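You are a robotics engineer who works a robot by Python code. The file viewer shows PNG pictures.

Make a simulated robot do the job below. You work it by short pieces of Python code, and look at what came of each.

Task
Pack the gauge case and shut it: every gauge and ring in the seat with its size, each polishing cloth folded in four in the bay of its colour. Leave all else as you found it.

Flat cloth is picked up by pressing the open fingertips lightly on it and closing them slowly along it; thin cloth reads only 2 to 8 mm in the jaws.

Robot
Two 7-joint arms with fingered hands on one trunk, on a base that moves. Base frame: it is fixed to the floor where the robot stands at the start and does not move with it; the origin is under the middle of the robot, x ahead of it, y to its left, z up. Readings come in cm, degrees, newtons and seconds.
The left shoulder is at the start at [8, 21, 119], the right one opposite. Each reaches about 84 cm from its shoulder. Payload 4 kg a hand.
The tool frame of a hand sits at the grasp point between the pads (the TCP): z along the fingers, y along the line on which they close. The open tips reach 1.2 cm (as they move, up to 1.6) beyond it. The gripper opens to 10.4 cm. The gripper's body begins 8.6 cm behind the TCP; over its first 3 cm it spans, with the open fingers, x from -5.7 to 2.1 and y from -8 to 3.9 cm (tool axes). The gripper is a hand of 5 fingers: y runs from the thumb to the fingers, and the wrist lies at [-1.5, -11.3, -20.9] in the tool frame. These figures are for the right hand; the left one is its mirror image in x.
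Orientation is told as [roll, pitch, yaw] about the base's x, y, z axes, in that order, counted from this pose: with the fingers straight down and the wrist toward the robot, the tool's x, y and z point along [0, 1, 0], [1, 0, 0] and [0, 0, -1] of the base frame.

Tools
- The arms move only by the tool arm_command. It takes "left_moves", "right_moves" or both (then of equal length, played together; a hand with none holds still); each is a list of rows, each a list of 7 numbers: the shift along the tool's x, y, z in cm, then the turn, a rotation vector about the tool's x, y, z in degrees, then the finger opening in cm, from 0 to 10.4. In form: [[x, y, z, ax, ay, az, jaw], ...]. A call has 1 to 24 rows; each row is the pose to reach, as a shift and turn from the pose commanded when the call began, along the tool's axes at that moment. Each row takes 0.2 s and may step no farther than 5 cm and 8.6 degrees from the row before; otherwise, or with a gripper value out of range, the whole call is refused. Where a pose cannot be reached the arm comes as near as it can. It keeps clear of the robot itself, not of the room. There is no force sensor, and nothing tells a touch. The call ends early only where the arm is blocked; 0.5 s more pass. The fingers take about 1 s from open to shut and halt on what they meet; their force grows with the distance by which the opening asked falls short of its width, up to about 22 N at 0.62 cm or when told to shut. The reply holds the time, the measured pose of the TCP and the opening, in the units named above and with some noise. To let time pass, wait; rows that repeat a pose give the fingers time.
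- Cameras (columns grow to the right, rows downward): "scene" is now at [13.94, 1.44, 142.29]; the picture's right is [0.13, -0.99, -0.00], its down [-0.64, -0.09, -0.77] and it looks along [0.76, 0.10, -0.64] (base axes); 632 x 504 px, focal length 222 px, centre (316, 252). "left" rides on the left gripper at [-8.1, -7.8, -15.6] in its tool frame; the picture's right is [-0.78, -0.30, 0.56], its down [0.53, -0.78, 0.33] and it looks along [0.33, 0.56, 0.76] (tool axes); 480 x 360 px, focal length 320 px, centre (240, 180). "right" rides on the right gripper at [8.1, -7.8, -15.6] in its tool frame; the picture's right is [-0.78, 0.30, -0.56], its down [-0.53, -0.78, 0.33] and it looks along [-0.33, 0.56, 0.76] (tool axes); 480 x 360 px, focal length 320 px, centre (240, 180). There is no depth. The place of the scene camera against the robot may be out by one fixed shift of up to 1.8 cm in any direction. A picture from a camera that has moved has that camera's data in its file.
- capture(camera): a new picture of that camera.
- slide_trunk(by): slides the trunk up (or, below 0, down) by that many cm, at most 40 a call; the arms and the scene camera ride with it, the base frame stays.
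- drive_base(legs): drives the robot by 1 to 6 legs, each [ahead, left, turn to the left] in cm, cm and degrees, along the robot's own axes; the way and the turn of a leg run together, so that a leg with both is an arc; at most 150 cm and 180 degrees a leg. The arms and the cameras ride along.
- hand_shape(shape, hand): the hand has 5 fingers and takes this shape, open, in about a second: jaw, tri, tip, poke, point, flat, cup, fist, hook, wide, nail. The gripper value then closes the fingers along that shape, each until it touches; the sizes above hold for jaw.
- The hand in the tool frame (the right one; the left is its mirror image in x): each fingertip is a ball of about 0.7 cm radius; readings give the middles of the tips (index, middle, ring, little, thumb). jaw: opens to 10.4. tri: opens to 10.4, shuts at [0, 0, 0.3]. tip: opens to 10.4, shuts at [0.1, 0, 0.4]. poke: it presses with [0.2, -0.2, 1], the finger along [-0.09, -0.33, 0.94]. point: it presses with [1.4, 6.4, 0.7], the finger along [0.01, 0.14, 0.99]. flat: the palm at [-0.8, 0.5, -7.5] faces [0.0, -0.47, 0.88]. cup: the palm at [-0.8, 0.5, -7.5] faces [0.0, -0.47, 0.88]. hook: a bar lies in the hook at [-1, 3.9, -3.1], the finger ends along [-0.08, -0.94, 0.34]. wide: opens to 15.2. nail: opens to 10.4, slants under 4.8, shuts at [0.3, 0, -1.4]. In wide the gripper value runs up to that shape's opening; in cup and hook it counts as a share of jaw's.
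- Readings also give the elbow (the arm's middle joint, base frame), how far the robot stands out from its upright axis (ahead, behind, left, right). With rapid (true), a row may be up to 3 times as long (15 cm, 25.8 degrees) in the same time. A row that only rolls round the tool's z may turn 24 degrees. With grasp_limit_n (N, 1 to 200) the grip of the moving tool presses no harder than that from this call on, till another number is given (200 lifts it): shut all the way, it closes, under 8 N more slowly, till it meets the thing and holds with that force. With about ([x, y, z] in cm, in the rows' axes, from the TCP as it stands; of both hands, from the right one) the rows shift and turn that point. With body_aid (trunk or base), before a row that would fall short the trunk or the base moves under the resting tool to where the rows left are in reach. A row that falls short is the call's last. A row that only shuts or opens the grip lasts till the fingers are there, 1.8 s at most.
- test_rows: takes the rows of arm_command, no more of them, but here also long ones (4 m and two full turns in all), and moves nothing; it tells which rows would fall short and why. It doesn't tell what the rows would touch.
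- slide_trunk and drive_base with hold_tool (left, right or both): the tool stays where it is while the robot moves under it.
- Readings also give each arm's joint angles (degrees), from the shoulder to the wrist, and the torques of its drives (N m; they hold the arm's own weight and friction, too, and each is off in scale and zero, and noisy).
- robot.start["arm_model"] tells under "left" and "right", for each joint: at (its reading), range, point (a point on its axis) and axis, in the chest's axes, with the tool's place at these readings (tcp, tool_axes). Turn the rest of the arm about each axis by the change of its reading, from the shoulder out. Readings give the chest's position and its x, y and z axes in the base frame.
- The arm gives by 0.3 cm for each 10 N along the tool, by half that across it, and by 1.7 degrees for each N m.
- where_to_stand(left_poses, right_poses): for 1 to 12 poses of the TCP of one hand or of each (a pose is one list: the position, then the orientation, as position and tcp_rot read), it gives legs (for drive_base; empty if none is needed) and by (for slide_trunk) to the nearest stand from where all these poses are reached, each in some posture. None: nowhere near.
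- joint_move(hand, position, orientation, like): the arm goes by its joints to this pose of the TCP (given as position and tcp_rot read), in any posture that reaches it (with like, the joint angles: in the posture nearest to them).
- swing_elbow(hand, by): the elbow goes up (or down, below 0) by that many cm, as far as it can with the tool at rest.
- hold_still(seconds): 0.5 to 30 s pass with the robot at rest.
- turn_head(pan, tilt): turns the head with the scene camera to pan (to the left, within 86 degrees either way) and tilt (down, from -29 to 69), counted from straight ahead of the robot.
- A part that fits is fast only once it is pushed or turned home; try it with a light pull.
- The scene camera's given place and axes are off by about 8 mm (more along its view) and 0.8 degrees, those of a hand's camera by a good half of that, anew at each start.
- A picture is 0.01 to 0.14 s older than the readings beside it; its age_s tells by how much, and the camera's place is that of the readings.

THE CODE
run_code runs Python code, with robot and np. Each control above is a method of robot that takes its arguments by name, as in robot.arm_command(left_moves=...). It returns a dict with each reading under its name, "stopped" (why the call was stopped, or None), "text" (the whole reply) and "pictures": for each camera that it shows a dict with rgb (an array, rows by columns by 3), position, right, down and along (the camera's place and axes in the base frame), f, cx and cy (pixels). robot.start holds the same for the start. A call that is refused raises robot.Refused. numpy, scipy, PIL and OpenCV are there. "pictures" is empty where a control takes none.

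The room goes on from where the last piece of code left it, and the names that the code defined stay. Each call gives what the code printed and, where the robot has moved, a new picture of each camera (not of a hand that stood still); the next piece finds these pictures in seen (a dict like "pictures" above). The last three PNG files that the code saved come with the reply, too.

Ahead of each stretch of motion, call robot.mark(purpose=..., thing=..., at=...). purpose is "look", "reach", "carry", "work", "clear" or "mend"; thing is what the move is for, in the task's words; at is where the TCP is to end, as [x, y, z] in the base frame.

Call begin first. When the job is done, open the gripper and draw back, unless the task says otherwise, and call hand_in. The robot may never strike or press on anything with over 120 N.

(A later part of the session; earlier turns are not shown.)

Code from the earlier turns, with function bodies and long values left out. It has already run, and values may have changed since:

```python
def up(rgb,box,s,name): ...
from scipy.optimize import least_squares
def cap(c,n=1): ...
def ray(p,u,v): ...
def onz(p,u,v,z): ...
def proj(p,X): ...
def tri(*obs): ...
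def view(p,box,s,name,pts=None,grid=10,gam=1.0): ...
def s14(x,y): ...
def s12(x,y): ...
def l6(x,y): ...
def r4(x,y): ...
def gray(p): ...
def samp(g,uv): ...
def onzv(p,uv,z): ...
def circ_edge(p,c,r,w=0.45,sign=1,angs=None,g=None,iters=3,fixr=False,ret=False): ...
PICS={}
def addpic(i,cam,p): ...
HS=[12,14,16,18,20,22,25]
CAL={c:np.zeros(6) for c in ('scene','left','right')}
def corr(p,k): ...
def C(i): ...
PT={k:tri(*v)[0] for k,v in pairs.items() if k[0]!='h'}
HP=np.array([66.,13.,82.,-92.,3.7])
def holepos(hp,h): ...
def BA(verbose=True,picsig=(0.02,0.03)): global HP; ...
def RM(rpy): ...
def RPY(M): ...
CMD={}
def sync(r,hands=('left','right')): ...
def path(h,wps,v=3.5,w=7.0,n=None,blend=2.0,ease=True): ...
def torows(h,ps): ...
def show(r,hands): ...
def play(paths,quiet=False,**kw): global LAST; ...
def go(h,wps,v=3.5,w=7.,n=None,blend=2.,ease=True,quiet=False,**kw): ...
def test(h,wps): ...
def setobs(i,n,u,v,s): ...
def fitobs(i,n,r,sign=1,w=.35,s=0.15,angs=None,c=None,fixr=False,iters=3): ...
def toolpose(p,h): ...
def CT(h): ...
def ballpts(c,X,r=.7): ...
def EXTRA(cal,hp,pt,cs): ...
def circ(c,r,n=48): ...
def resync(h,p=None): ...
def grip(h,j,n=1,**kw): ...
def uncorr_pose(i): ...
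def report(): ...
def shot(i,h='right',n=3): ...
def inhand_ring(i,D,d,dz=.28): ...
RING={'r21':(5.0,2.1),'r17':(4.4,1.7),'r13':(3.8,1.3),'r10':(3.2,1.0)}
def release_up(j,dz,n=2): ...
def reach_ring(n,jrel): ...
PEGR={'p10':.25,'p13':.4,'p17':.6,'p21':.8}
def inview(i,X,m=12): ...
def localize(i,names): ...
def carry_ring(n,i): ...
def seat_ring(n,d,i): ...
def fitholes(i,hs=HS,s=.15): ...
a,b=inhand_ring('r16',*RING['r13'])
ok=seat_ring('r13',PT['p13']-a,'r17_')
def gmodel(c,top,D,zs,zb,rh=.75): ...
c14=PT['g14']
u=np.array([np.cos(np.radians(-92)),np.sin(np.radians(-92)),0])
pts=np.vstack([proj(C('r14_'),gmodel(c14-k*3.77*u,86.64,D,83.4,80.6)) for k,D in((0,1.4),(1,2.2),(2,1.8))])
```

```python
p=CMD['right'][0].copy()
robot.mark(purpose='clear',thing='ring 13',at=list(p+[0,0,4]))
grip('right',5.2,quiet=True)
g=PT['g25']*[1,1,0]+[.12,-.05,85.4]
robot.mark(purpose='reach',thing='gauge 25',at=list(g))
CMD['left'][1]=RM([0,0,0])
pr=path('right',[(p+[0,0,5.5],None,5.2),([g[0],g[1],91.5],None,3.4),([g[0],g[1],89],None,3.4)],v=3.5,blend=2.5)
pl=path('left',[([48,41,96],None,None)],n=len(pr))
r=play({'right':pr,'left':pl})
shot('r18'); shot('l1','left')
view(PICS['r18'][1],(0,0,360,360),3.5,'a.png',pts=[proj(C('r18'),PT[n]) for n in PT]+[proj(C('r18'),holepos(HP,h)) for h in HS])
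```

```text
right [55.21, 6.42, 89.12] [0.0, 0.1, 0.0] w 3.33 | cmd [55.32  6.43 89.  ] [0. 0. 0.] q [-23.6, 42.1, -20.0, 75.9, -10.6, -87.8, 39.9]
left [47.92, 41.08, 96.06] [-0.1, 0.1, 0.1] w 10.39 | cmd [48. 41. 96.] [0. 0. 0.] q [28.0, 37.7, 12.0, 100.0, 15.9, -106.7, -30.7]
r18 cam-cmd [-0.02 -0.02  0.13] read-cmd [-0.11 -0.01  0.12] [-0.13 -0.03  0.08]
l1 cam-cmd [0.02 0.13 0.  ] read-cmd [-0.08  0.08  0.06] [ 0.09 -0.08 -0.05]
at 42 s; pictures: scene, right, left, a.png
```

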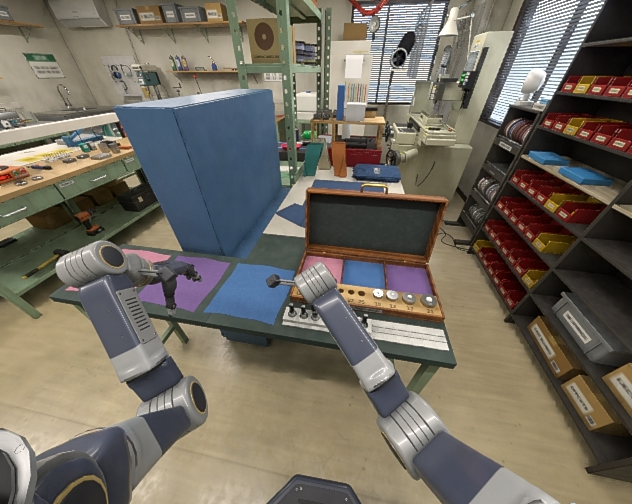

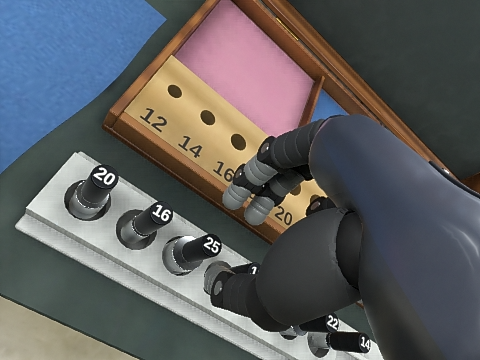

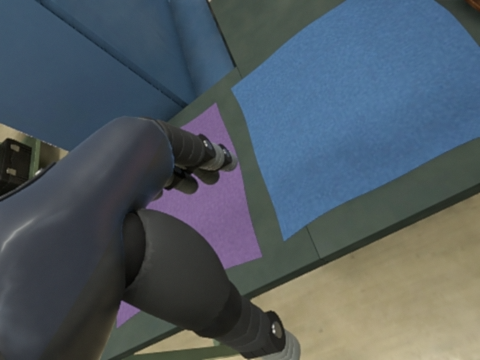

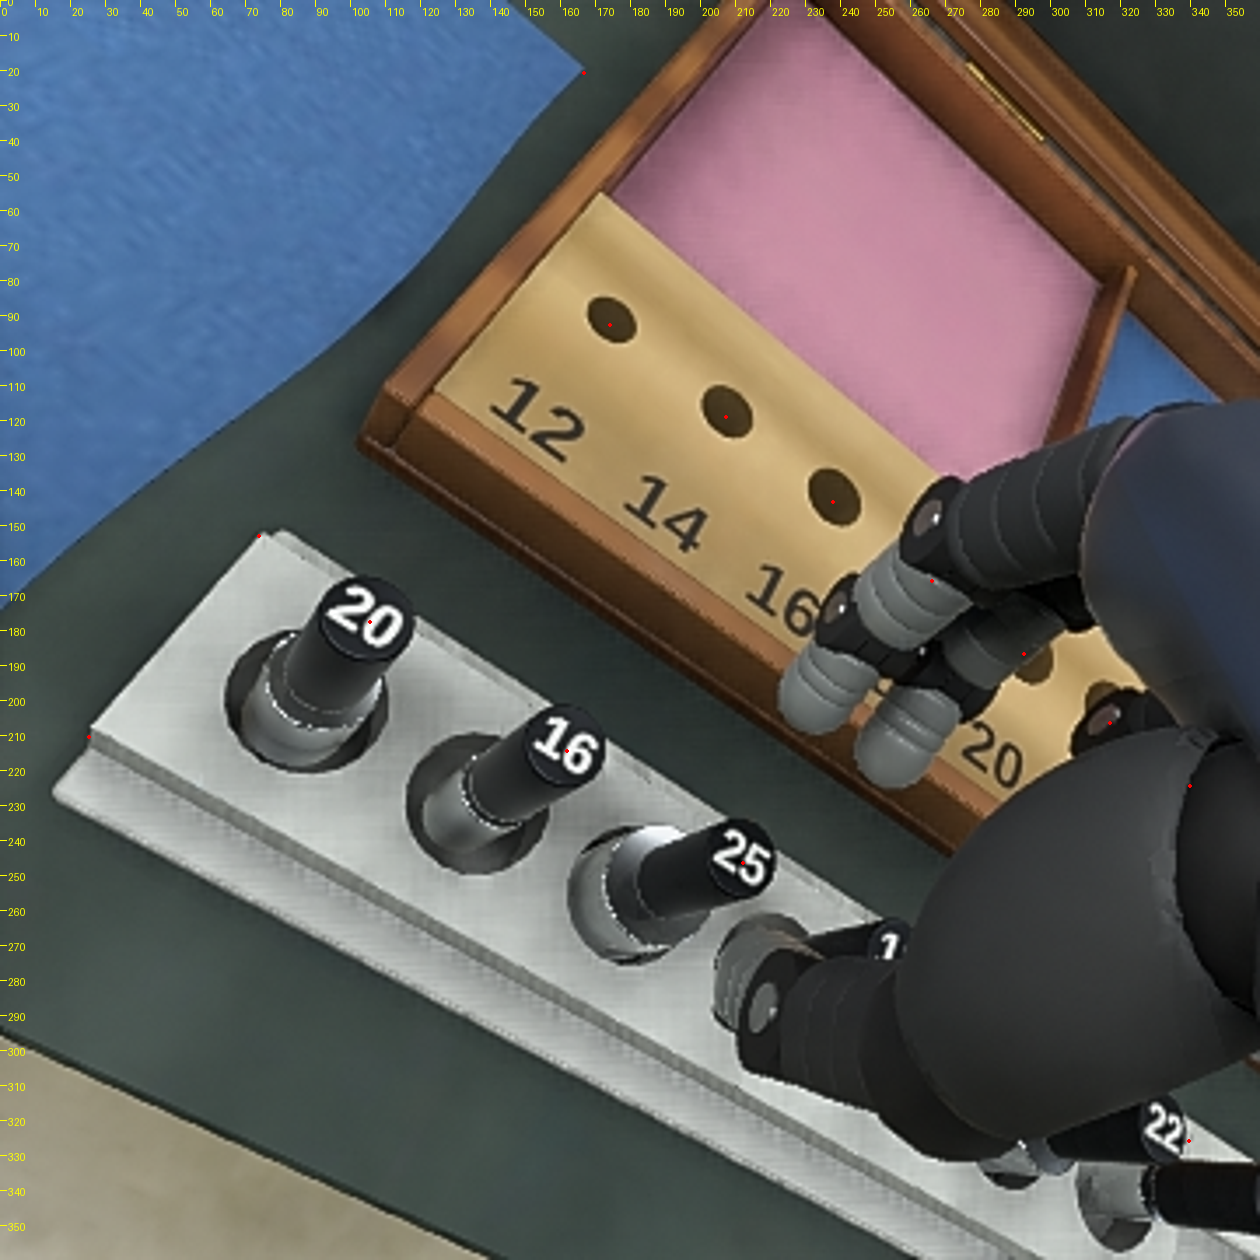

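```python
fitholes('r18',(12,14,16))
setobs('r18','blueFR',584/3.5,68/3.5,.4); setobs('r18','rackFLtop',258/3.5,533/3.5,.6); setobs('r18','rackNLtop',90/3.5,728/3.5,.5)
def glyph(i,X,rad=.62):
    """centre of the white numeral's box (in the top plane), and its centroid"""
    p=C(i); n=81; t=np.linspace(-.8,.8,n); gx,gy=np.meshgrid(t,t,indexing='ij')
    X=np.array(X,float)
    for it in range(3):
        W=X+np.stack([gx,gy,0*gx],-1); I=samp(gray(p),proj(p,W))
        m=(I>135)&(gx**2+gy**2<(rad+.06)**2)
        xs,ys=gx[m],gy[m]; c=np.array([(np.percentile(xs,1)+np.percentile(xs,99))/2,(np.percentile(ys,1)+np.percentile(ys,99))/2,0])
        cen=X+[xs.mean(),ys.mean(),0]; X=X+c
    return X,cen
def top_fit(i,X,r=.7,w=.2,angs=np.arange(-130,50,4)):
    return circ_edge(C(i),X,r,w=w,sign=1,angs=angs,fixr=True)
uu=np.array([np.cos(np.radians(-92.3)),np.sin(np.radians(-92.3)),0])
PT['g22']=PT['g14']-3.77*uu;PT['g18']=PT['g14']-2*3.77*uu;PT['g12']=PT['g14']-3*3.77*uu
for i,ns in(('r18',('g20','g16','g25')),('r14_',('g18','g22','g14')),('r3',('g14',)),('r2',('g14',)),('r1',('g14',)),('r0',('g14',))):
    for n in ns:
        X,cen=glyph(i,PT[n]); o=top_fit(i,PT[n]); print(i,n,X,cen,o[0],round(o[2],3)); setobs(i,n,*proj(C(i),X),.4)
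for n,uv in(('g12',s14(805,624)),('g18',s14(979,650)),('g22',s14(1154,677))): setobs('s0',n,*uv,.5)
s=BA(picsig=(0.08,0.04)); localize('r18',None)
```

```text
r18 h12 [67.23 13.42 82.92] d=1.297 e=0.007 n=60 shift [0.17 0.03]
r18 h14 [67.1   9.83 82.92] d=1.496 e=0.008 n=60 shift [0.18 0.03]
r18 h16 [66.96  6.22 82.92] d=1.695 e=0.009 n=60 shift [0.19 0.01]
r18 g20 [55.59 14.19 86.66] [55.59 14.17 86.66] [55.6  14.14 86.66] 0.011
r18 g16 [55.44 10.34 86.66] [55.42 10.31 86.66] [55.46 10.34 86.66] 0.022
r18 g25 [55.29  6.51 86.66] [55.29  6.5  86.66] [55.29  6.51 86.66] 0.008
r14_ g18 [54.92 -0.95 86.64] [54.91 -0.99 86.64] [54.91 -1.01 86.64] 0.014
r14_ g22 [54.76 -4.77 86.64] [54.76 -4.78 86.64] [54.76 -4.83 86.64] 0.016
r14_ g14 [54.61 -8.65 86.64] [54.59 -8.66 86.64] [54.46 -8.64 86.64] 0.033
r3 g14 [54.63 -8.54 86.64] [54.6  -8.57 86.64] [54.62 -8.59 86.64] 0.025
r2 g14 [54.63 -8.54 86.64] [54.61 -8.57 86.64] [54.61 -8.59 86.64] 0.057
r1 g14 [54.59 -8.57 86.64] [54.56 -8.59 86.64] [54.58 -8.6  86.64] 0.012
r0 g14 [54.58 -8.57 86.64] [54.56 -8.6  86.64] [54.55 -8.63 86.64] 0.017
cost 30.892234645887438 n 442
scene [ 0.73 -0.1  -0.7   0.96  0.02  0.05] +- [0.39 0.4  0.24 0.29 0.27 0.16]
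left [-0.23  0.04  0.17  0.24  0.13  0.14] +- [0.18 0.16 0.19 0.19 0.21 0.19]
right [ 0.19 -0.04  0.29 -0.28  0.1  -0.22] +- [0.06 0.06 0.16 0.14 0.13 0.12]
HP [ 67.13  13.4   82.93 -92.4    3.59] +- [0.12 0.09 0.14 0.15 0.01]
blockFR [ 60.37 -32.91  83.13] [0.11 0.15 0.28]
blueFR [76.74 17.86 80.4 ] [0.51 0.12 0.42]
blueNR [51.65 19.57 80.4 ] [0.24 0.12 0.43]
divB [ 85.06 -18.    82.42] [0.32 0.1  0.27]
g12 [55.03  2.75 86.83] [0.22 0.18 0.15]
g14 [54.53 -8.58 86.84] [0.09 0.07 0.14]
g16 [55.29 10.37 86.83] [0.11 0.09 0.15]
g18 [54.85 -1.01 86.83] [0.11 0.09 0.15]
g20 [55.44 14.17 86.84] [0.12 0.09 0.15]
g22 [54.68 -4.77 86.83] [0.11 0.08 0.15]
g25 [55.14  6.58 86.83] [0.11 0.09 0.15]
p10 [ 66.   -13.52  84.72] [0.1  0.07 0.14]
p13 [ 65.79 -18.3   84.73] [0.1  0.07 0.14]
p17 [ 65.55 -23.77  84.75] [0.1  0.08 0.14]
p21 [ 65.3  -29.95  84.73] [0.11 0.1  0.15]
purBL [ 84.09 -18.43  81.76] [0.32 0.1  0.28]
r10 [ 53.85 -25.21  82.61] [0.09 0.08 0.15]
r13 [ 54.33 -13.65  82.6 ] [0.09 0.07 0.14]
r17 [ 53.62 -30.38  82.61] [0.1  0.1  0.15]
r21 [ 54.09 -19.44  82.59] [0.09 0.08 0.15]
rackFLtop [57.93 16.7  82.  ] [0.13 0.1  0.16]
rackFRtop [ 56.74 -11.05  81.99] [0.1  0.07 0.16]
rackNLtop [53.17 16.83 82.  ] [0.12 0.1  0.16]
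rackNR [ 50.62 -33.34  79.78] [0.17 0.27 0.5 ]
rackNRtop [ 52.08 -10.82  81.98] [0.09 0.08 0.16]
r18 true-cmd [-0.08 -0.05  0.09] res 0.59
at 42 s; pictures: none, as the robot has not moved
```

```python
def rel_top(i,dz=1.25,c0=(0,0)):
    t,M=uncorr_pose(i); X,cen=glyph(i,t+[c0[0],c0[1],dz]); print(i,'top rel',(X-t).round(3),(cen-t).round(3)); return X-t
g=PT['g25']*[1,1,0]+[.08,.02,85.5]
r=go('right',[(g,None,3.4)],v=1.5)
shot('r19'); rel_top('r19'); print(r['right_fingertips'])
r=grip('right',0,grasp_limit_n=9); print(r['right_fingertips'])
shot('r20'); rel_top('r20')
view(PICS['r19'][1],(150,170,300,310),7,'a.png',gam=.75);view(PICS['r20'][1],(150,170,300,310),7,'b.png',gam=.75)
```

```text
right [54.98, 6.64, 85.55] [0.0, 0.1, 0.0] w 3.33 | cmd [55.22  6.6  85.5 ] [0. 0. 0.] q [-23.7, 39.1, -20.5, 73.4, -11.7, -82.7, 41.7]
r19 cam-cmd [-0.11  0.06  0.19] read-cmd [-0.24  0.04  0.05] [-0.13 -0.04 -0.04]
r19 top rel [-0.03  0.02  1.25] [-0.04  0.01  1.25]
[[0.92, 2.39, 0.49], [-0.87, 2.28, 0.32], [-2.43, -0.64, -5.57], [-3.67, -0.81, -6.13], [0.01, -2.54, 0.31]]
right [54.97, 6.63, 85.55] [0.0, 0.1, 0.0] w 0.58 | cmd [55.22  6.6  85.5 ] [0. 0. 0.] q [-23.7, 39.1, -20.5, 73.4, -11.7, -82.7, 41.7]
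[[0.91, 0.99, 0.43], [-0.89, 0.94, 0.4], [-2.52, -0.69, -5.98], [-3.6, -0.81, -6.59], [0.03, -1.07, 0.27]]
r20 cam-cmd [-0.11  0.05  0.18] read-cmd [-0.25  0.03  0.05] [-0.13 -0.03 -0.04]
r20 top rel [-0.13 -0.16  1.25] [-0.07 -0.18  1.25]
at 45 s; pictures: scene, right, a.png, b.png
```

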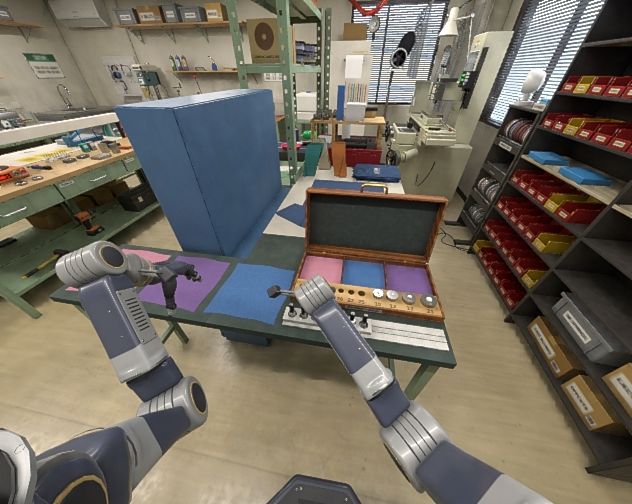

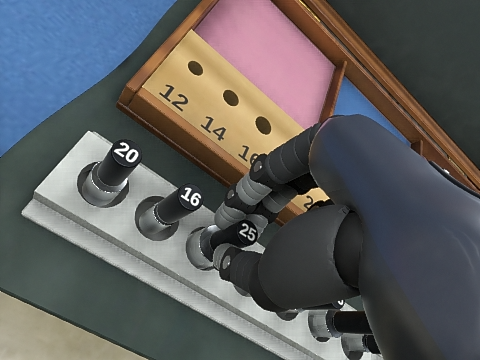

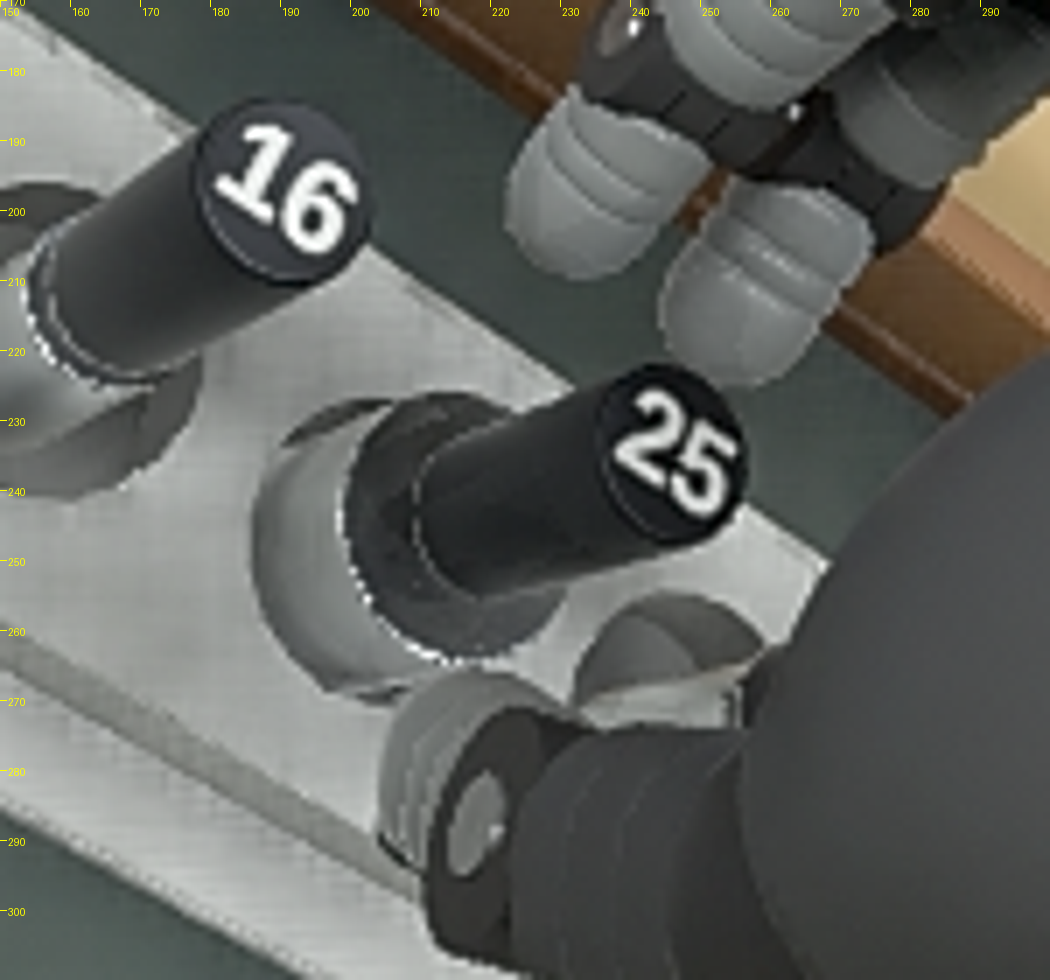

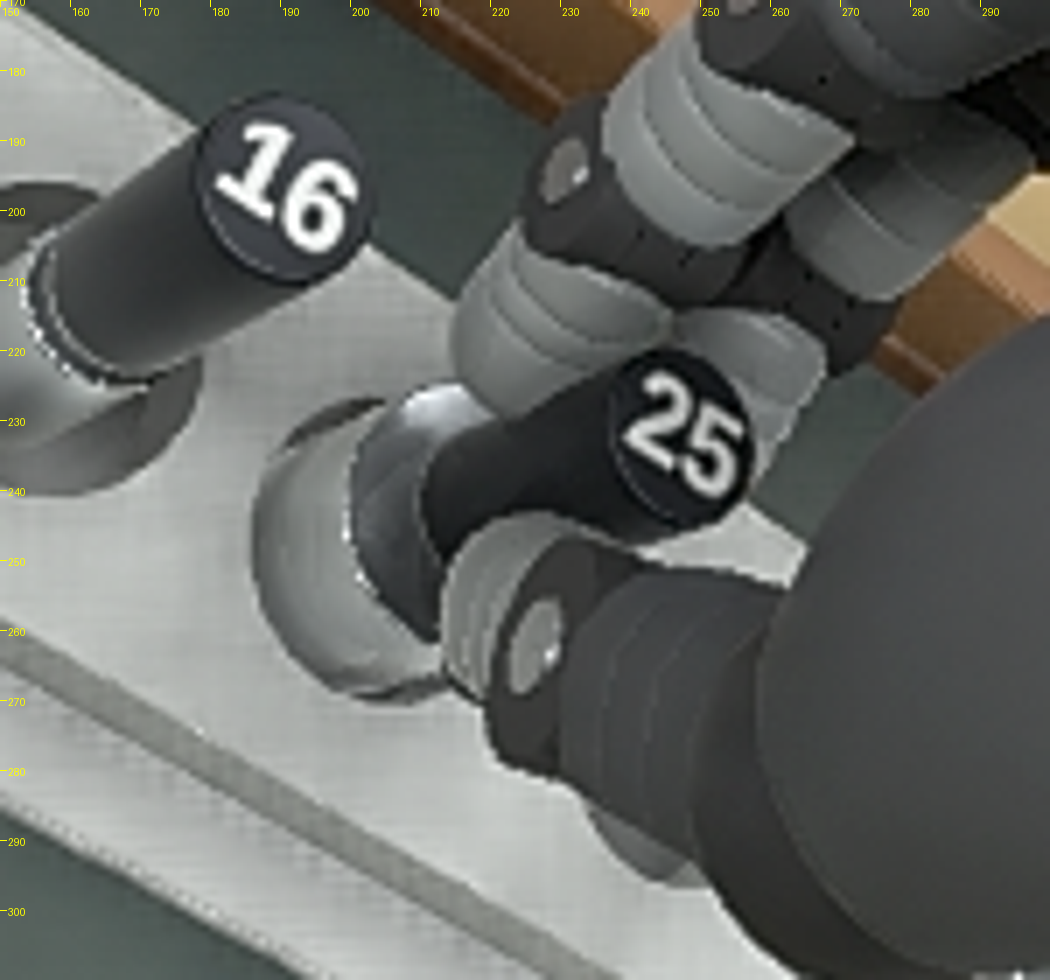

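```python
def carry_gauge(n,off=(0.08,0.03),zh=88.6):
    g=CMD['right'][0].copy(); h=holepos(HP,n); x,y=h[:2]+off
    robot.mark(purpose='carry',thing='gauge %d'%n,at=[x,y,86.0])
    mid=np.array([g[0]+4.5,g[1]+np.clip((y-g[1])*.12,-1,1),89.8])
    return go('right',[([g[0],g[1],89.4],None,0),(mid,None,0),([x-.6,y-np.clip((y-g[1])*.15,-1.5,1.5),89.6],None,0),([x,y,zh],None,0)],v=2.6,blend=1.3)
r=carry_gauge(25); print(r['right_fingertips'])
shot('r21_',n=5); fitholes('r21_',(18,20,22)); localize('r21_',None)
view(PICS['r21_'][1],(150,190,280,300),10,'a.png',gam=.75)
```

```text
right [66.09, -7.95, 88.62] [0.0, 0.2, 0.0] w 0.58 | cmd [66.31 -8.12 88.6 ] [0. 0. 0.] q [-5.9, 47.7, -14.5, 64.1, -0.7, -75.5, 19.2]
[[0.91, 0.99, 0.43], [-0.89, 0.94, 0.4], [-2.39, -0.53, -6.61], [-3.71, -0.56, -7.13], [0.12, -1.21, 0.34]]
r21_ cam-cmd [-0.15  0.13  0.05] read-cmd [-0.22  0.17  0.02] [-0.07  0.15  0.21]
r21_ h18 [66.62  2.75 82.93] d=1.900 e=0.005 n=60 shift [-0.06  0.12]
r21_ h20 [66.48 -0.84 82.93] d=2.093 e=0.005 n=60 shift [-0.05  0.13]
r21_ h22 [66.34 -4.43 82.93] d=2.298 e=0.007 n=60 shift [-0.04  0.14]
r21_ true-cmd [-0.12  0.    0.08] res 0.82
at 48 s; pictures: scene, right, a.png
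```

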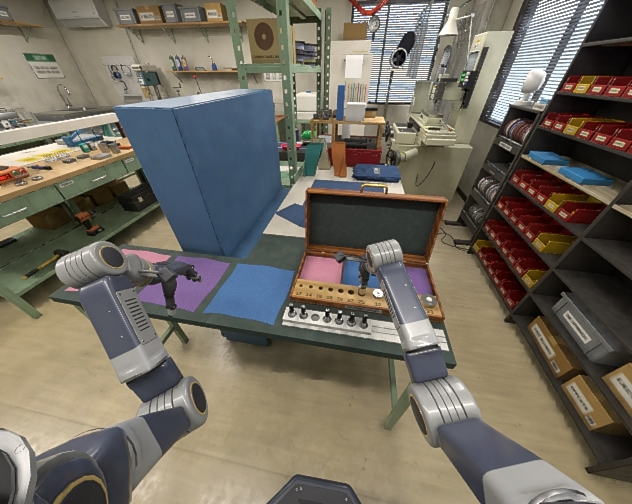

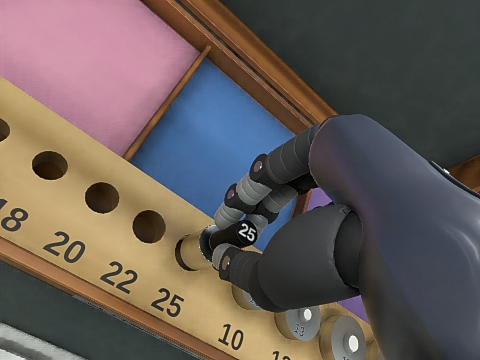

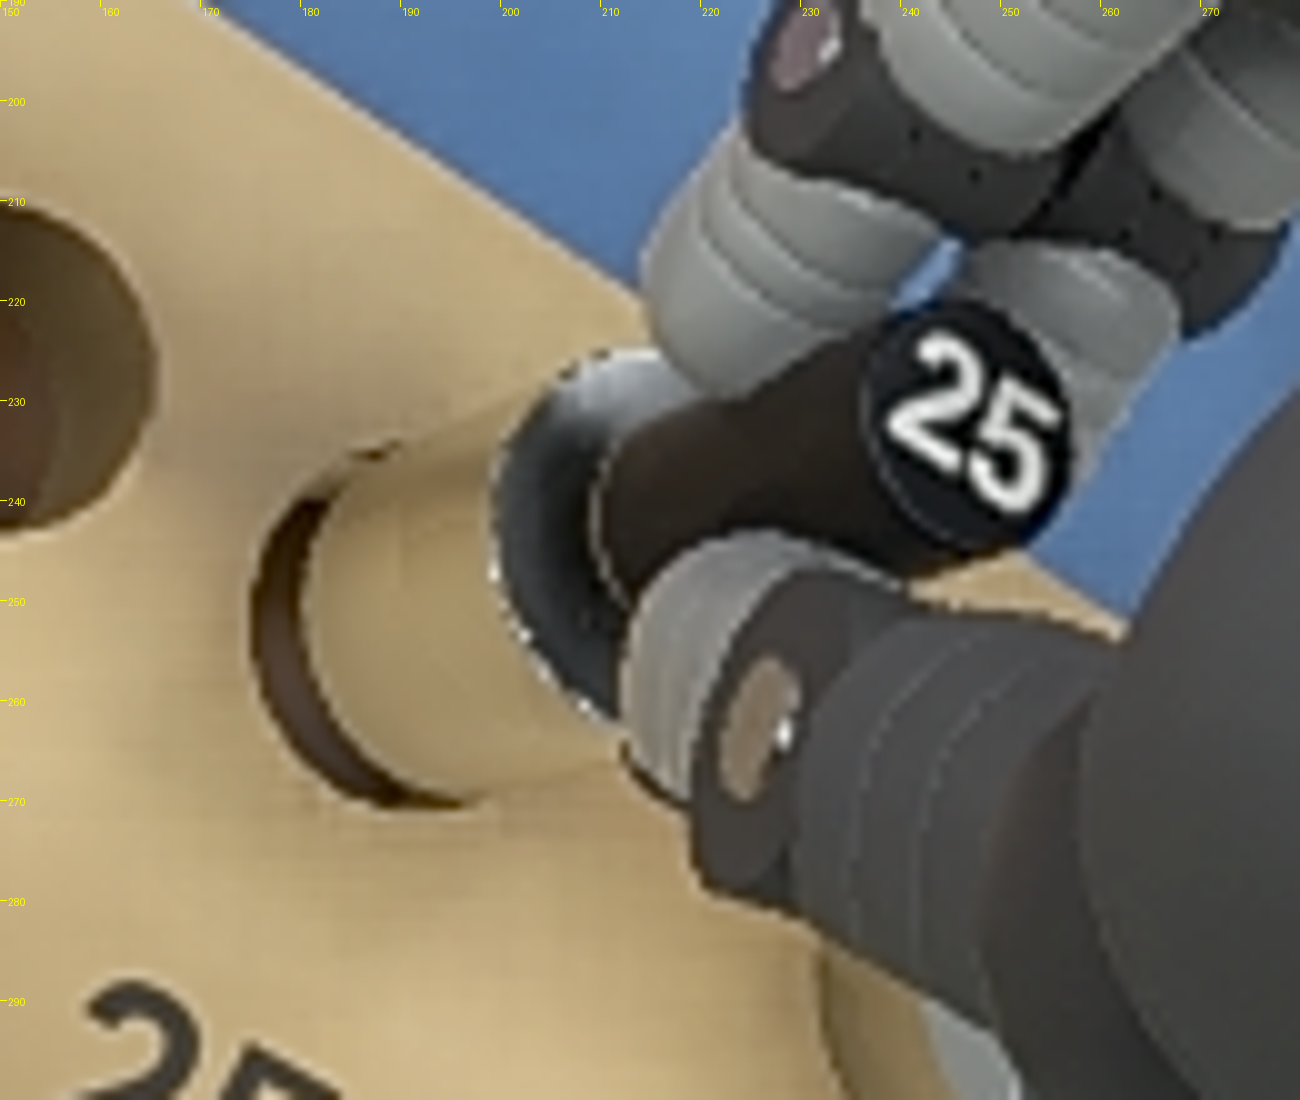

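```python
def track(i0,i1,X0,rad=.6):
    """pixel shift of the numeral between two pictures"""
    p0=C(i0); g0=gray(p0); g1=gray(C(i1))
    t=np.linspace(-rad,rad,31); gx,gy=np.meshgrid(t,t); m=gx**2+gy**2<rad**2
    uv=proj(p0,X0+np.stack([gx[m],gy[m],0*gx[m]],-1)); T=samp(g0,uv); T=(T-T.mean())/T.std(); c=proj(p0,X0)
    def f(q):
        d=uv-c; d=d+q[2]*np.stack([-d[:,1],d[:,0]],1)*.05
        I=samp(g1,c+d+q[:2]); return (I-I.mean())/I.std()-T
    best=min(((np.mean(f(np.array([a,b,0]))**2),a,b) for a in range(-10,11,2) for b in range(-10,11,2)))
    s=least_squares(f,[best[1],best[2],0.],diff_step=None,x_scale=1,jac='3-point')
    return c+s.x[:2],np.mean(s.fun**2)
NEAR=np.arange(70,205,4)
def shoulder(i,c,D,w=.25): return circ_edge(C(i),c,D/2,w=w,sign=1,angs=NEAR,fixr=True,ret=True)
def bottom(i,c,D,w=.2): return circ_edge(C(i),c,D/2,w=w,sign=-1,angs=np.arange(85,190,4),fixr=True,ret=True)
localize('r19',None)
t0,_=uncorr_pose('r19'); X0,_=glyph('r19',t0+[0,0,1.2]); print(t0,X0-t0)
for dz in(3.1,3.2,3.3,3.4):
    o=shoulder('r19',X0-[0,0,dz],2.5); print(dz,o[0]-X0,o[2:4])
print(track('r19','r20',X0),track('r19','r21_',X0),proj(C('r19'),X0))
t1,_=uncorr_pose('r21_'); X1=onz(C('r21_'),*track('r19','r21_',X0)[0],t1[2]+1.2); print('top rel',X1-t1)
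o=shoulder('r21_',X1-[0,0,3.3],2.5); print('sh',o[0]-t1,o[2:4]); pts=list(proj(C('r21_'),o[4]))
for Lg in(6.0,6.2,6.4):
    o=bottom('r21_',X1-[0,0,Lg],2.5); print(Lg,'bot',o[0]-t1,o[2:4])
pts+=list(proj(C('r21_'),o[4]))
o=circ_edge(C('r21_'),holepos(HP,25),1.3,w=.15,angs=np.arange(85,190,4),fixr=True,ret=True); print('hole',o[0]-t1,holepos(HP,25)-t1,o[2:4]);pts+=list(proj(C('r21_'),o[4]))
view(PICS['r21_'][1],(150,190,280,300),10,'a.png',gam=.75,pts=pts)
```

```text
r19 true-cmd [-0.11  0.06  0.19] res None
[55.11  6.66 85.69] [-0.01 -0.01  1.2 ]
3.1 [-0.03  0.07 -3.1 ] (np.float64(0.014487772098063068), 34)
3.2 [ 0.01  0.03 -3.2 ] (np.float64(0.014902563726087337), 34)
3.3 [ 0.04 -0.   -3.3 ] (np.float64(0.014603838584049122), 34)
3.4 [ 0.08 -0.04 -3.4 ] (np.float64(0.014809174533974345), 34)
(array([248.07, 232.05]), np.float64(0.030999661326536202)) (array([247.64, 232.19]), np.float64(0.026220803258586736)) [246.83 234.6 ]
top rel [ 0.15 -0.01  1.2 ]
sh [ 0.08 -0.01 -2.1 ] (np.float64(0.0132540605738245), 34)
6.0 bot [-0.02  0.02 -4.8 ] (np.float64(0.005509724857874154), 27)
6.2 bot [ 0.04 -0.05 -5.  ] (np.float64(0.007714217568745019), 27)
6.4 bot [ 0.11 -0.12 -5.2 ] (np.float64(0.009839485168179118), 27)
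hole [ 0.05 -0.03 -5.75] [ 0.04 -0.03 -5.75] (np.float64(0.006476794495502203), 27)
at 48 s; pictures: a.png
```

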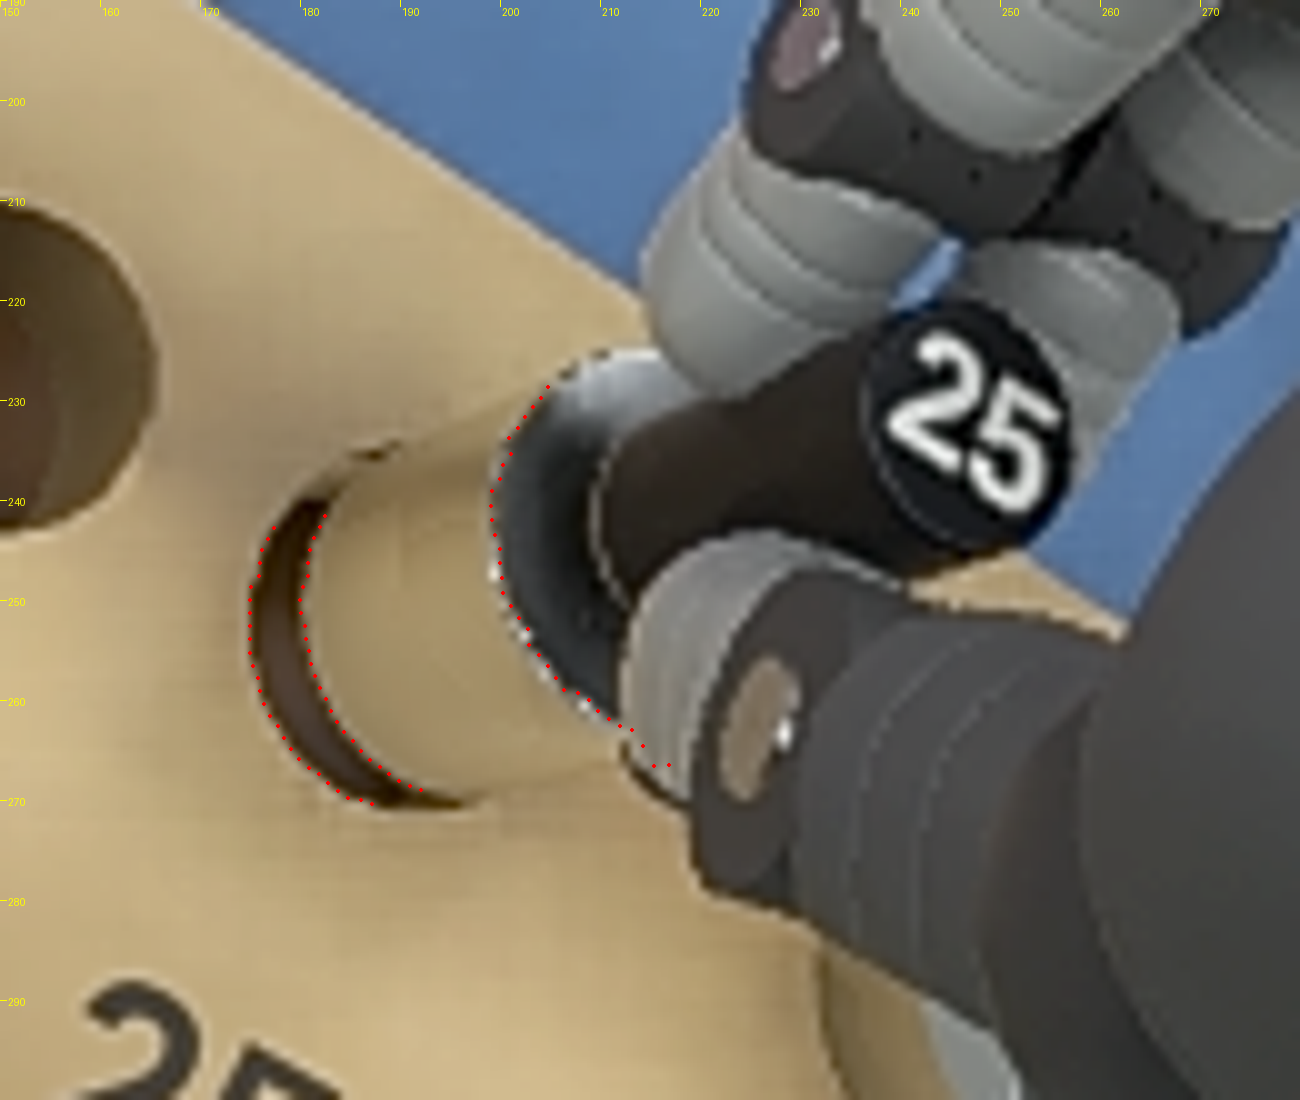

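```python
def toprel(i0,i,X0):
    t,_=uncorr_pose(i); t0,_=uncorr_pose(i0); uv,e=track(i0,i,X0); return onz(C(i),*uv,t[2]+X0[2]-t0[2])-t,e
def insert(n,d,i0,X0,ih,tag,zc=87.1,zs=86.0):
    a,_=toprel(i0,ih,X0)
    x,y=CMD['right'][0][:2]+d
    ps=[(np.array([x,y,z]),CMD['right'][1],0) for z in (CMD['right'][0][2]-.25,CMD['right'][0][2]-.55,zc+.5,zc+.2,zc)]
    r=play({'right':ps}); shot(tag+'a'); b,e=toprel(i0,tag+'a',X0); print('top moved',(b-a).round(3),e)
    view(PICS[tag+'a'][1],(150,190,280,300),6,'a.png',gam=.75)
    if np.linalg.norm(b-a)>0.16: return False
    r=go('right',[([x,y,zs],None,0)],v=.6,ease=False); shot(tag+'b'); b,e=toprel(i0,tag+'b',X0); print('top moved',(b-a).round(3),e)
    view(PICS[tag+'b'][1],(150,190,280,300),6,'b.png',gam=.75)
    return np.linalg.norm(b-a)<0.25
print(insert(25,np.array([.05,-.035]),'r19',X0,'r21_','i25'))
```

```text
right [66.1, -8.15, 87.23] [0.0, 0.1, 0.0] w 0.58 | cmd [66.36 -8.16 87.1 ] [0. 0. 0.] q [-5.9, 46.6, -14.6, 62.9, -1.0, -73.2, 19.5]
i25a cam-cmd [-0.11  0.04  0.01] read-cmd [-0.26  0.01  0.13] [-0.15  0.07 -0.01]
top moved [-0. -0. -0.] 0.0257021538461913
right [66.22, -8.03, 86.13] [0.0, 0.1, 0.0] w 0.58 | cmd [66.36 -8.16 86.  ] [0. 0. 0.] q [-6.0, 45.8, -14.7, 62.0, -1.3, -71.6, 19.7]
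i25b cam-cmd [-0.2   0.03  0.13] read-cmd [-0.14  0.13  0.13] [-0.11  0.06  0.03]
top moved [-0. -0. -0.] 0.024740569131786072
True
at 50 s; pictures: scene, right, a.png, b.png
```

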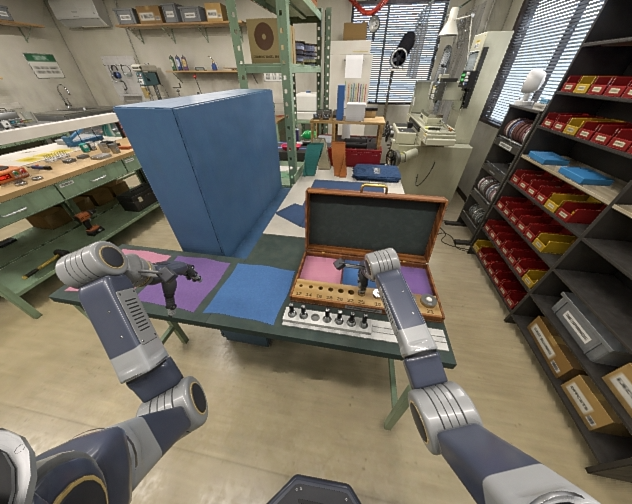

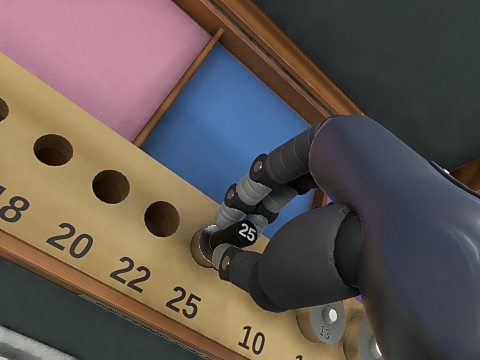

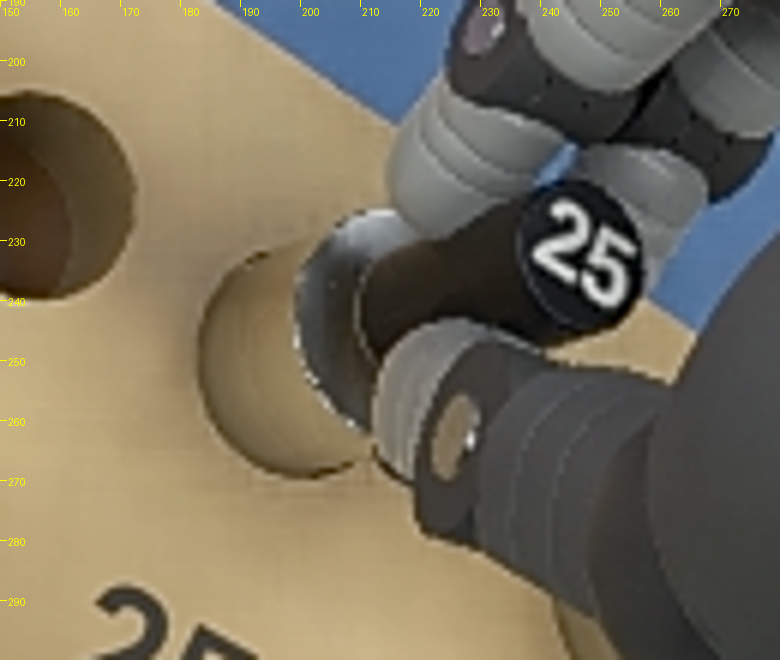

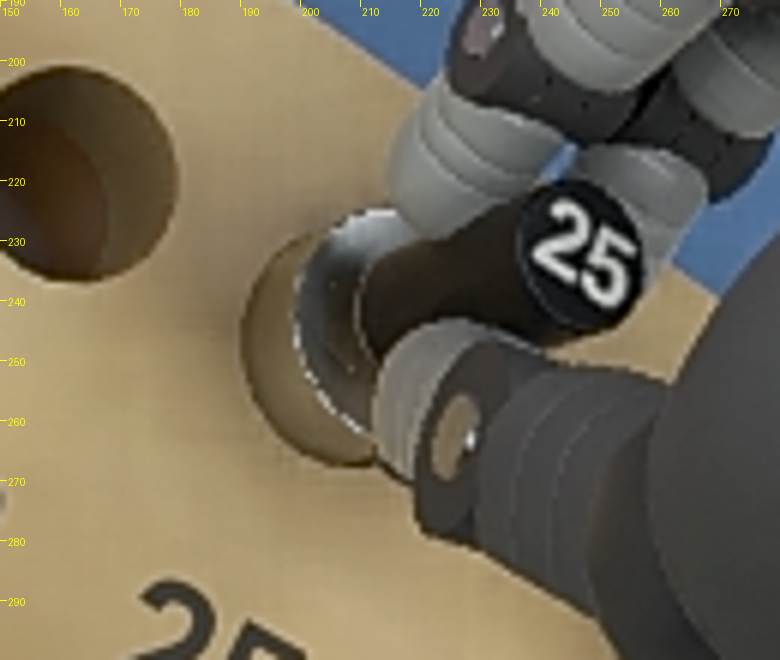

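```python
def let_go(n,tag):
    p=CMD['right'][0].copy(); robot.mark(purpose='clear',thing='gauge %d'%n,at=list(p+[0,0,3]))
    grip('right',3.3,quiet=True); shot(tag)
    fitholes(tag,[h for h in HS if h<n][-2:]); localize(tag,None)
    p_=C(tag); hc=holepos(HP,n); t,_=uncorr_pose(tag)
    X,_=glyph(tag,[hc[0],hc[1],87.15]); o,d=ray(p_,*proj(p_,X))
    s_=((hc[:2]-o[:2])@d[:2])/(d[:2]@d[:2]); Y=o+s_*d; print('seated top',Y,'off',Y[:2]-hc[:2]); return Y[2]
def reach_gauge(n,tag,off=(-.03,.02)):
    p=CMD['right'][0].copy(); g=PT['g%d'%n]*[1,1,0]+[off[0],off[1],85.5]
    robot.mark(purpose='reach',thing='gauge %d'%n,at=list(g))
    go('right',[([p[0],p[1],90.2],None,3.4),([g[0],g[1],90.2],None,3.4),(g,None,3.4)],v=2.8,blend=1.4)
    shot(tag); t,_=uncorr_pose(tag); X0,_=glyph(tag,t+[.1,0,1.22]); print('top rel',X0-t)
    view(PICS[tag][1],(150,170,300,310),5,'c.png',gam=.75)
    return X0,X0-t
z=let_go(25,'o25')
view(PICS['o25'][1],(150,190,280,300),6,'a.png',gam=.75)
if z<87.6: X0,rel=reach_gauge(22,'p22')
```

```text
o25 cam-cmd [-0.2   0.03  0.16] read-cmd [-0.14  0.13  0.17] [-0.11  0.06  0.04]
o25 h20 [66.42 -0.96 82.93] d=2.099 e=0.005 n=60 shift [-0.11  0.01]
o25 h22 [66.27 -4.55 82.93] d=2.292 e=0.006 n=60 shift [-0.11  0.01]
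o25 true-cmd [-0.11  0.03  0.2 ] res 0.33
seated top [66.25 -8.13 87.15] off [0.02 0.02]
right [54.45, -4.71, 85.61] [0.0, 0.2, 0.0] w 3.07 | cmd [54.65 -4.75 85.5 ] [0. 0. 0.] q [-9.7, 28.2, -18.0, 89.4, -8.2, -83.2, 26.8]
p22 cam-cmd [-0.12  0.04  0.13] read-cmd [-0.2   0.04  0.11] [-0.16  0.09  0.06]
top rel [ 0.15 -0.04  1.22]
at 54 s; pictures: scene, right, a.png, c.png
```

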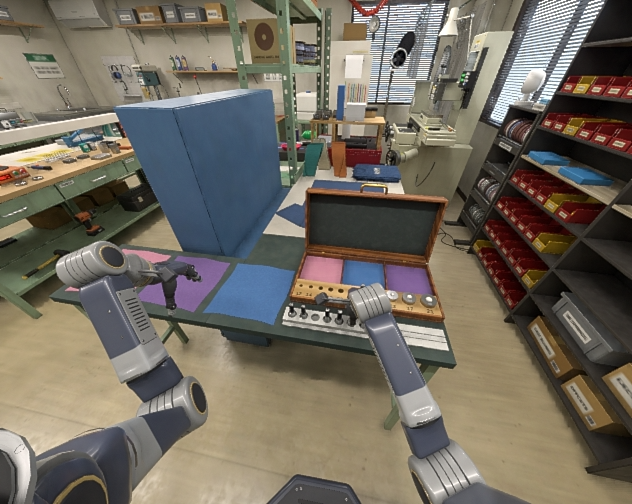

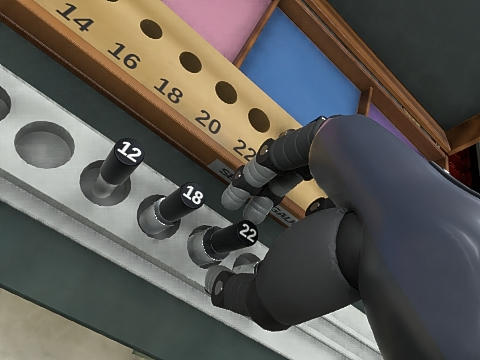

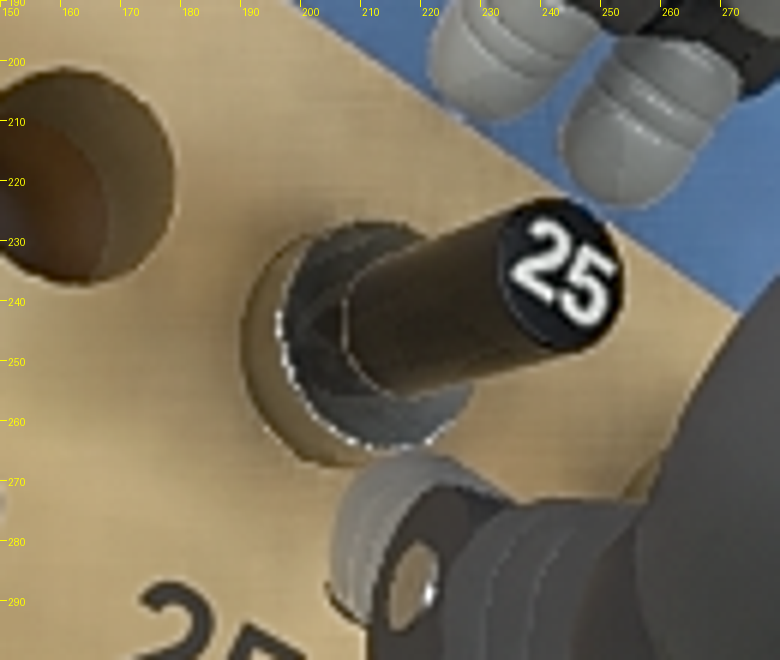

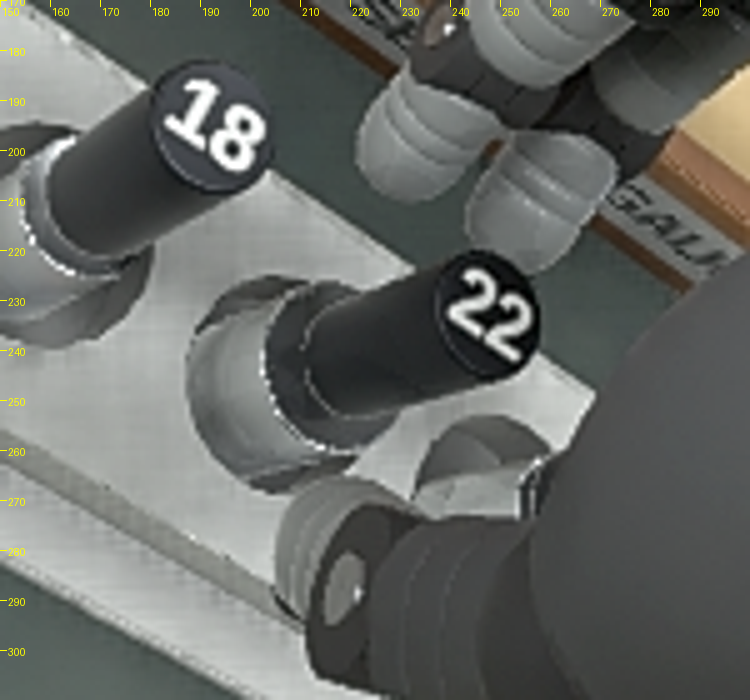

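```python
def survey(i,ns,hs):
    fitholes(i,hs)
    for n in ns: X,_=glyph(i,PT[n]); setobs(i,n,*proj(C(i),X),.4)
def grip_gauge(n,i0,X0,tag):
    r=grip('right',0,grasp_limit_n=9,quiet=True); shot(tag); a,e=toprel(i0,tag,X0); print('w',r['right_grip_width'],'top rel after grip',a,e)
    assert 0.3<r['right_grip_width']<1.2
    return a
def hover(n,i0,X0,tag):
    D=n/10; shot(tag,n=5); fitholes(tag,[h for h in HS if h<n][-3:])
    hc=holepos(HP,n)
    if n>12: localize(tag,None)
    t,_=uncorr_pose(tag); top,e=toprel(i0,tag,X0); t0,_=uncorr_pose(i0)
    o0=shoulder(i0,X0-[0,0,3.25],D); bias=o0[0]-X0; bias[2]=0
    o=shoulder(tag,t+top-[0,0,3.25],D); sh=o[0]-t-bias; pts=list(proj(C(tag),o[4]))
    ext=top+(sh-top)*6/3.25
    o=bottom(tag,t+ext,D,w=.18); bt=o[0]-t; pts+=list(proj(C(tag),o[4])); eb=o[2]
    o=circ_edge(C(tag),hc,D/2+.05,w=.18,angs=np.arange(85,190,4),fixr=True,ret=True); pts+=list(proj(C(tag),o[4]))
    print('top',top.round(3),'sh',sh.round(3),'bias',bias.round(3),'ext',ext.round(3),'bot',bt.round(3),round(eb,3)); print('hole rim',(o[0]-t).round(3),'model',(hc-t).round(3))
    view(PICS[tag][1],(150,190,280,300),9,'c.png',gam=.75,pts=pts)
    d=((o[0]+hc)/2-t-bt)[:2]; print('miss',d.round(3),'tilt',np.degrees((top-bt)[:2]/6)); return d
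survey('p22',('g12','g18','g22'),(16,18,20,22)); localize('p22',None); t,_=uncorr_pose('p22'); X0,_=glyph('p22',t+[.1,0,1.22])
a=grip_gauge(22,'p22',X0,'q22')
r=carry_gauge(22,off=np.array([.12,0])-a[:2]*.7)
d=hover(22,'p22',X0,'v22')
```

```text
p22 h16 [66.84  6.24 82.93] d=1.699 e=0.008 n=60 shift [0.01 0.02]
p22 h18 [66.7   2.64 82.93] d=1.898 e=0.008 n=60 shift [0.02 0.02]
p22 h20 [66.56 -0.95 82.93] d=2.097 e=0.007 n=60 shift [0.03 0.02]
p22 h22 [66.42 -4.55 82.93] d=2.300 e=0.010 n=60 shift [0.04 0.01]
p22 true-cmd [-0.1   0.01  0.1 ] res 2.1
q22 cam-cmd [-0.1   0.04  0.11] read-cmd [-0.18  0.04  0.09] [-0.16  0.08  0.07]
w 0.66 top rel after grip [ 0.06 -0.17  1.22] 0.02400978327559604
right [66.31, -4.28, 88.77] [0.0, 0.2, 0.0] w 0.62 | cmd [66.46 -4.44 88.6 ] [0. 0. 0.] q [-9.8, 50.3, -16.0, 60.1, -2.0, -74.9, 23.9]
v22 cam-cmd [0.07 0.05 0.14] read-cmd [-0.15  0.16  0.17] [-0.11  0.05  0.01]
v22 h16 [66.96  6.23 82.93] d=1.701 e=0.005 n=60 shift [0.13 0.02]
v22 h18 [66.81  2.65 82.93] d=1.901 e=0.006 n=60 shift [0.13 0.03]
v22 h20 [66.66 -0.94 82.93] d=2.090 e=0.006 n=60 shift [0.13 0.03]
v22 true-cmd [-0.07  0.03  0.17] res 0.37
top [0.03 0.35 1.22] sh [-0.02 -0.14 -2.03] bias [0.02 0.01 0.  ] ext [-0.07 -0.56 -4.78] bot [-0.05 -0.09 -4.78] 0.006
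hole rim [-0.01 -0.14 -5.83] model [-0.01 -0.15 -5.83]
miss [ 0.04 -0.06] tilt [0.77 4.19]
at 58 s; pictures: scene, right, c.png
```

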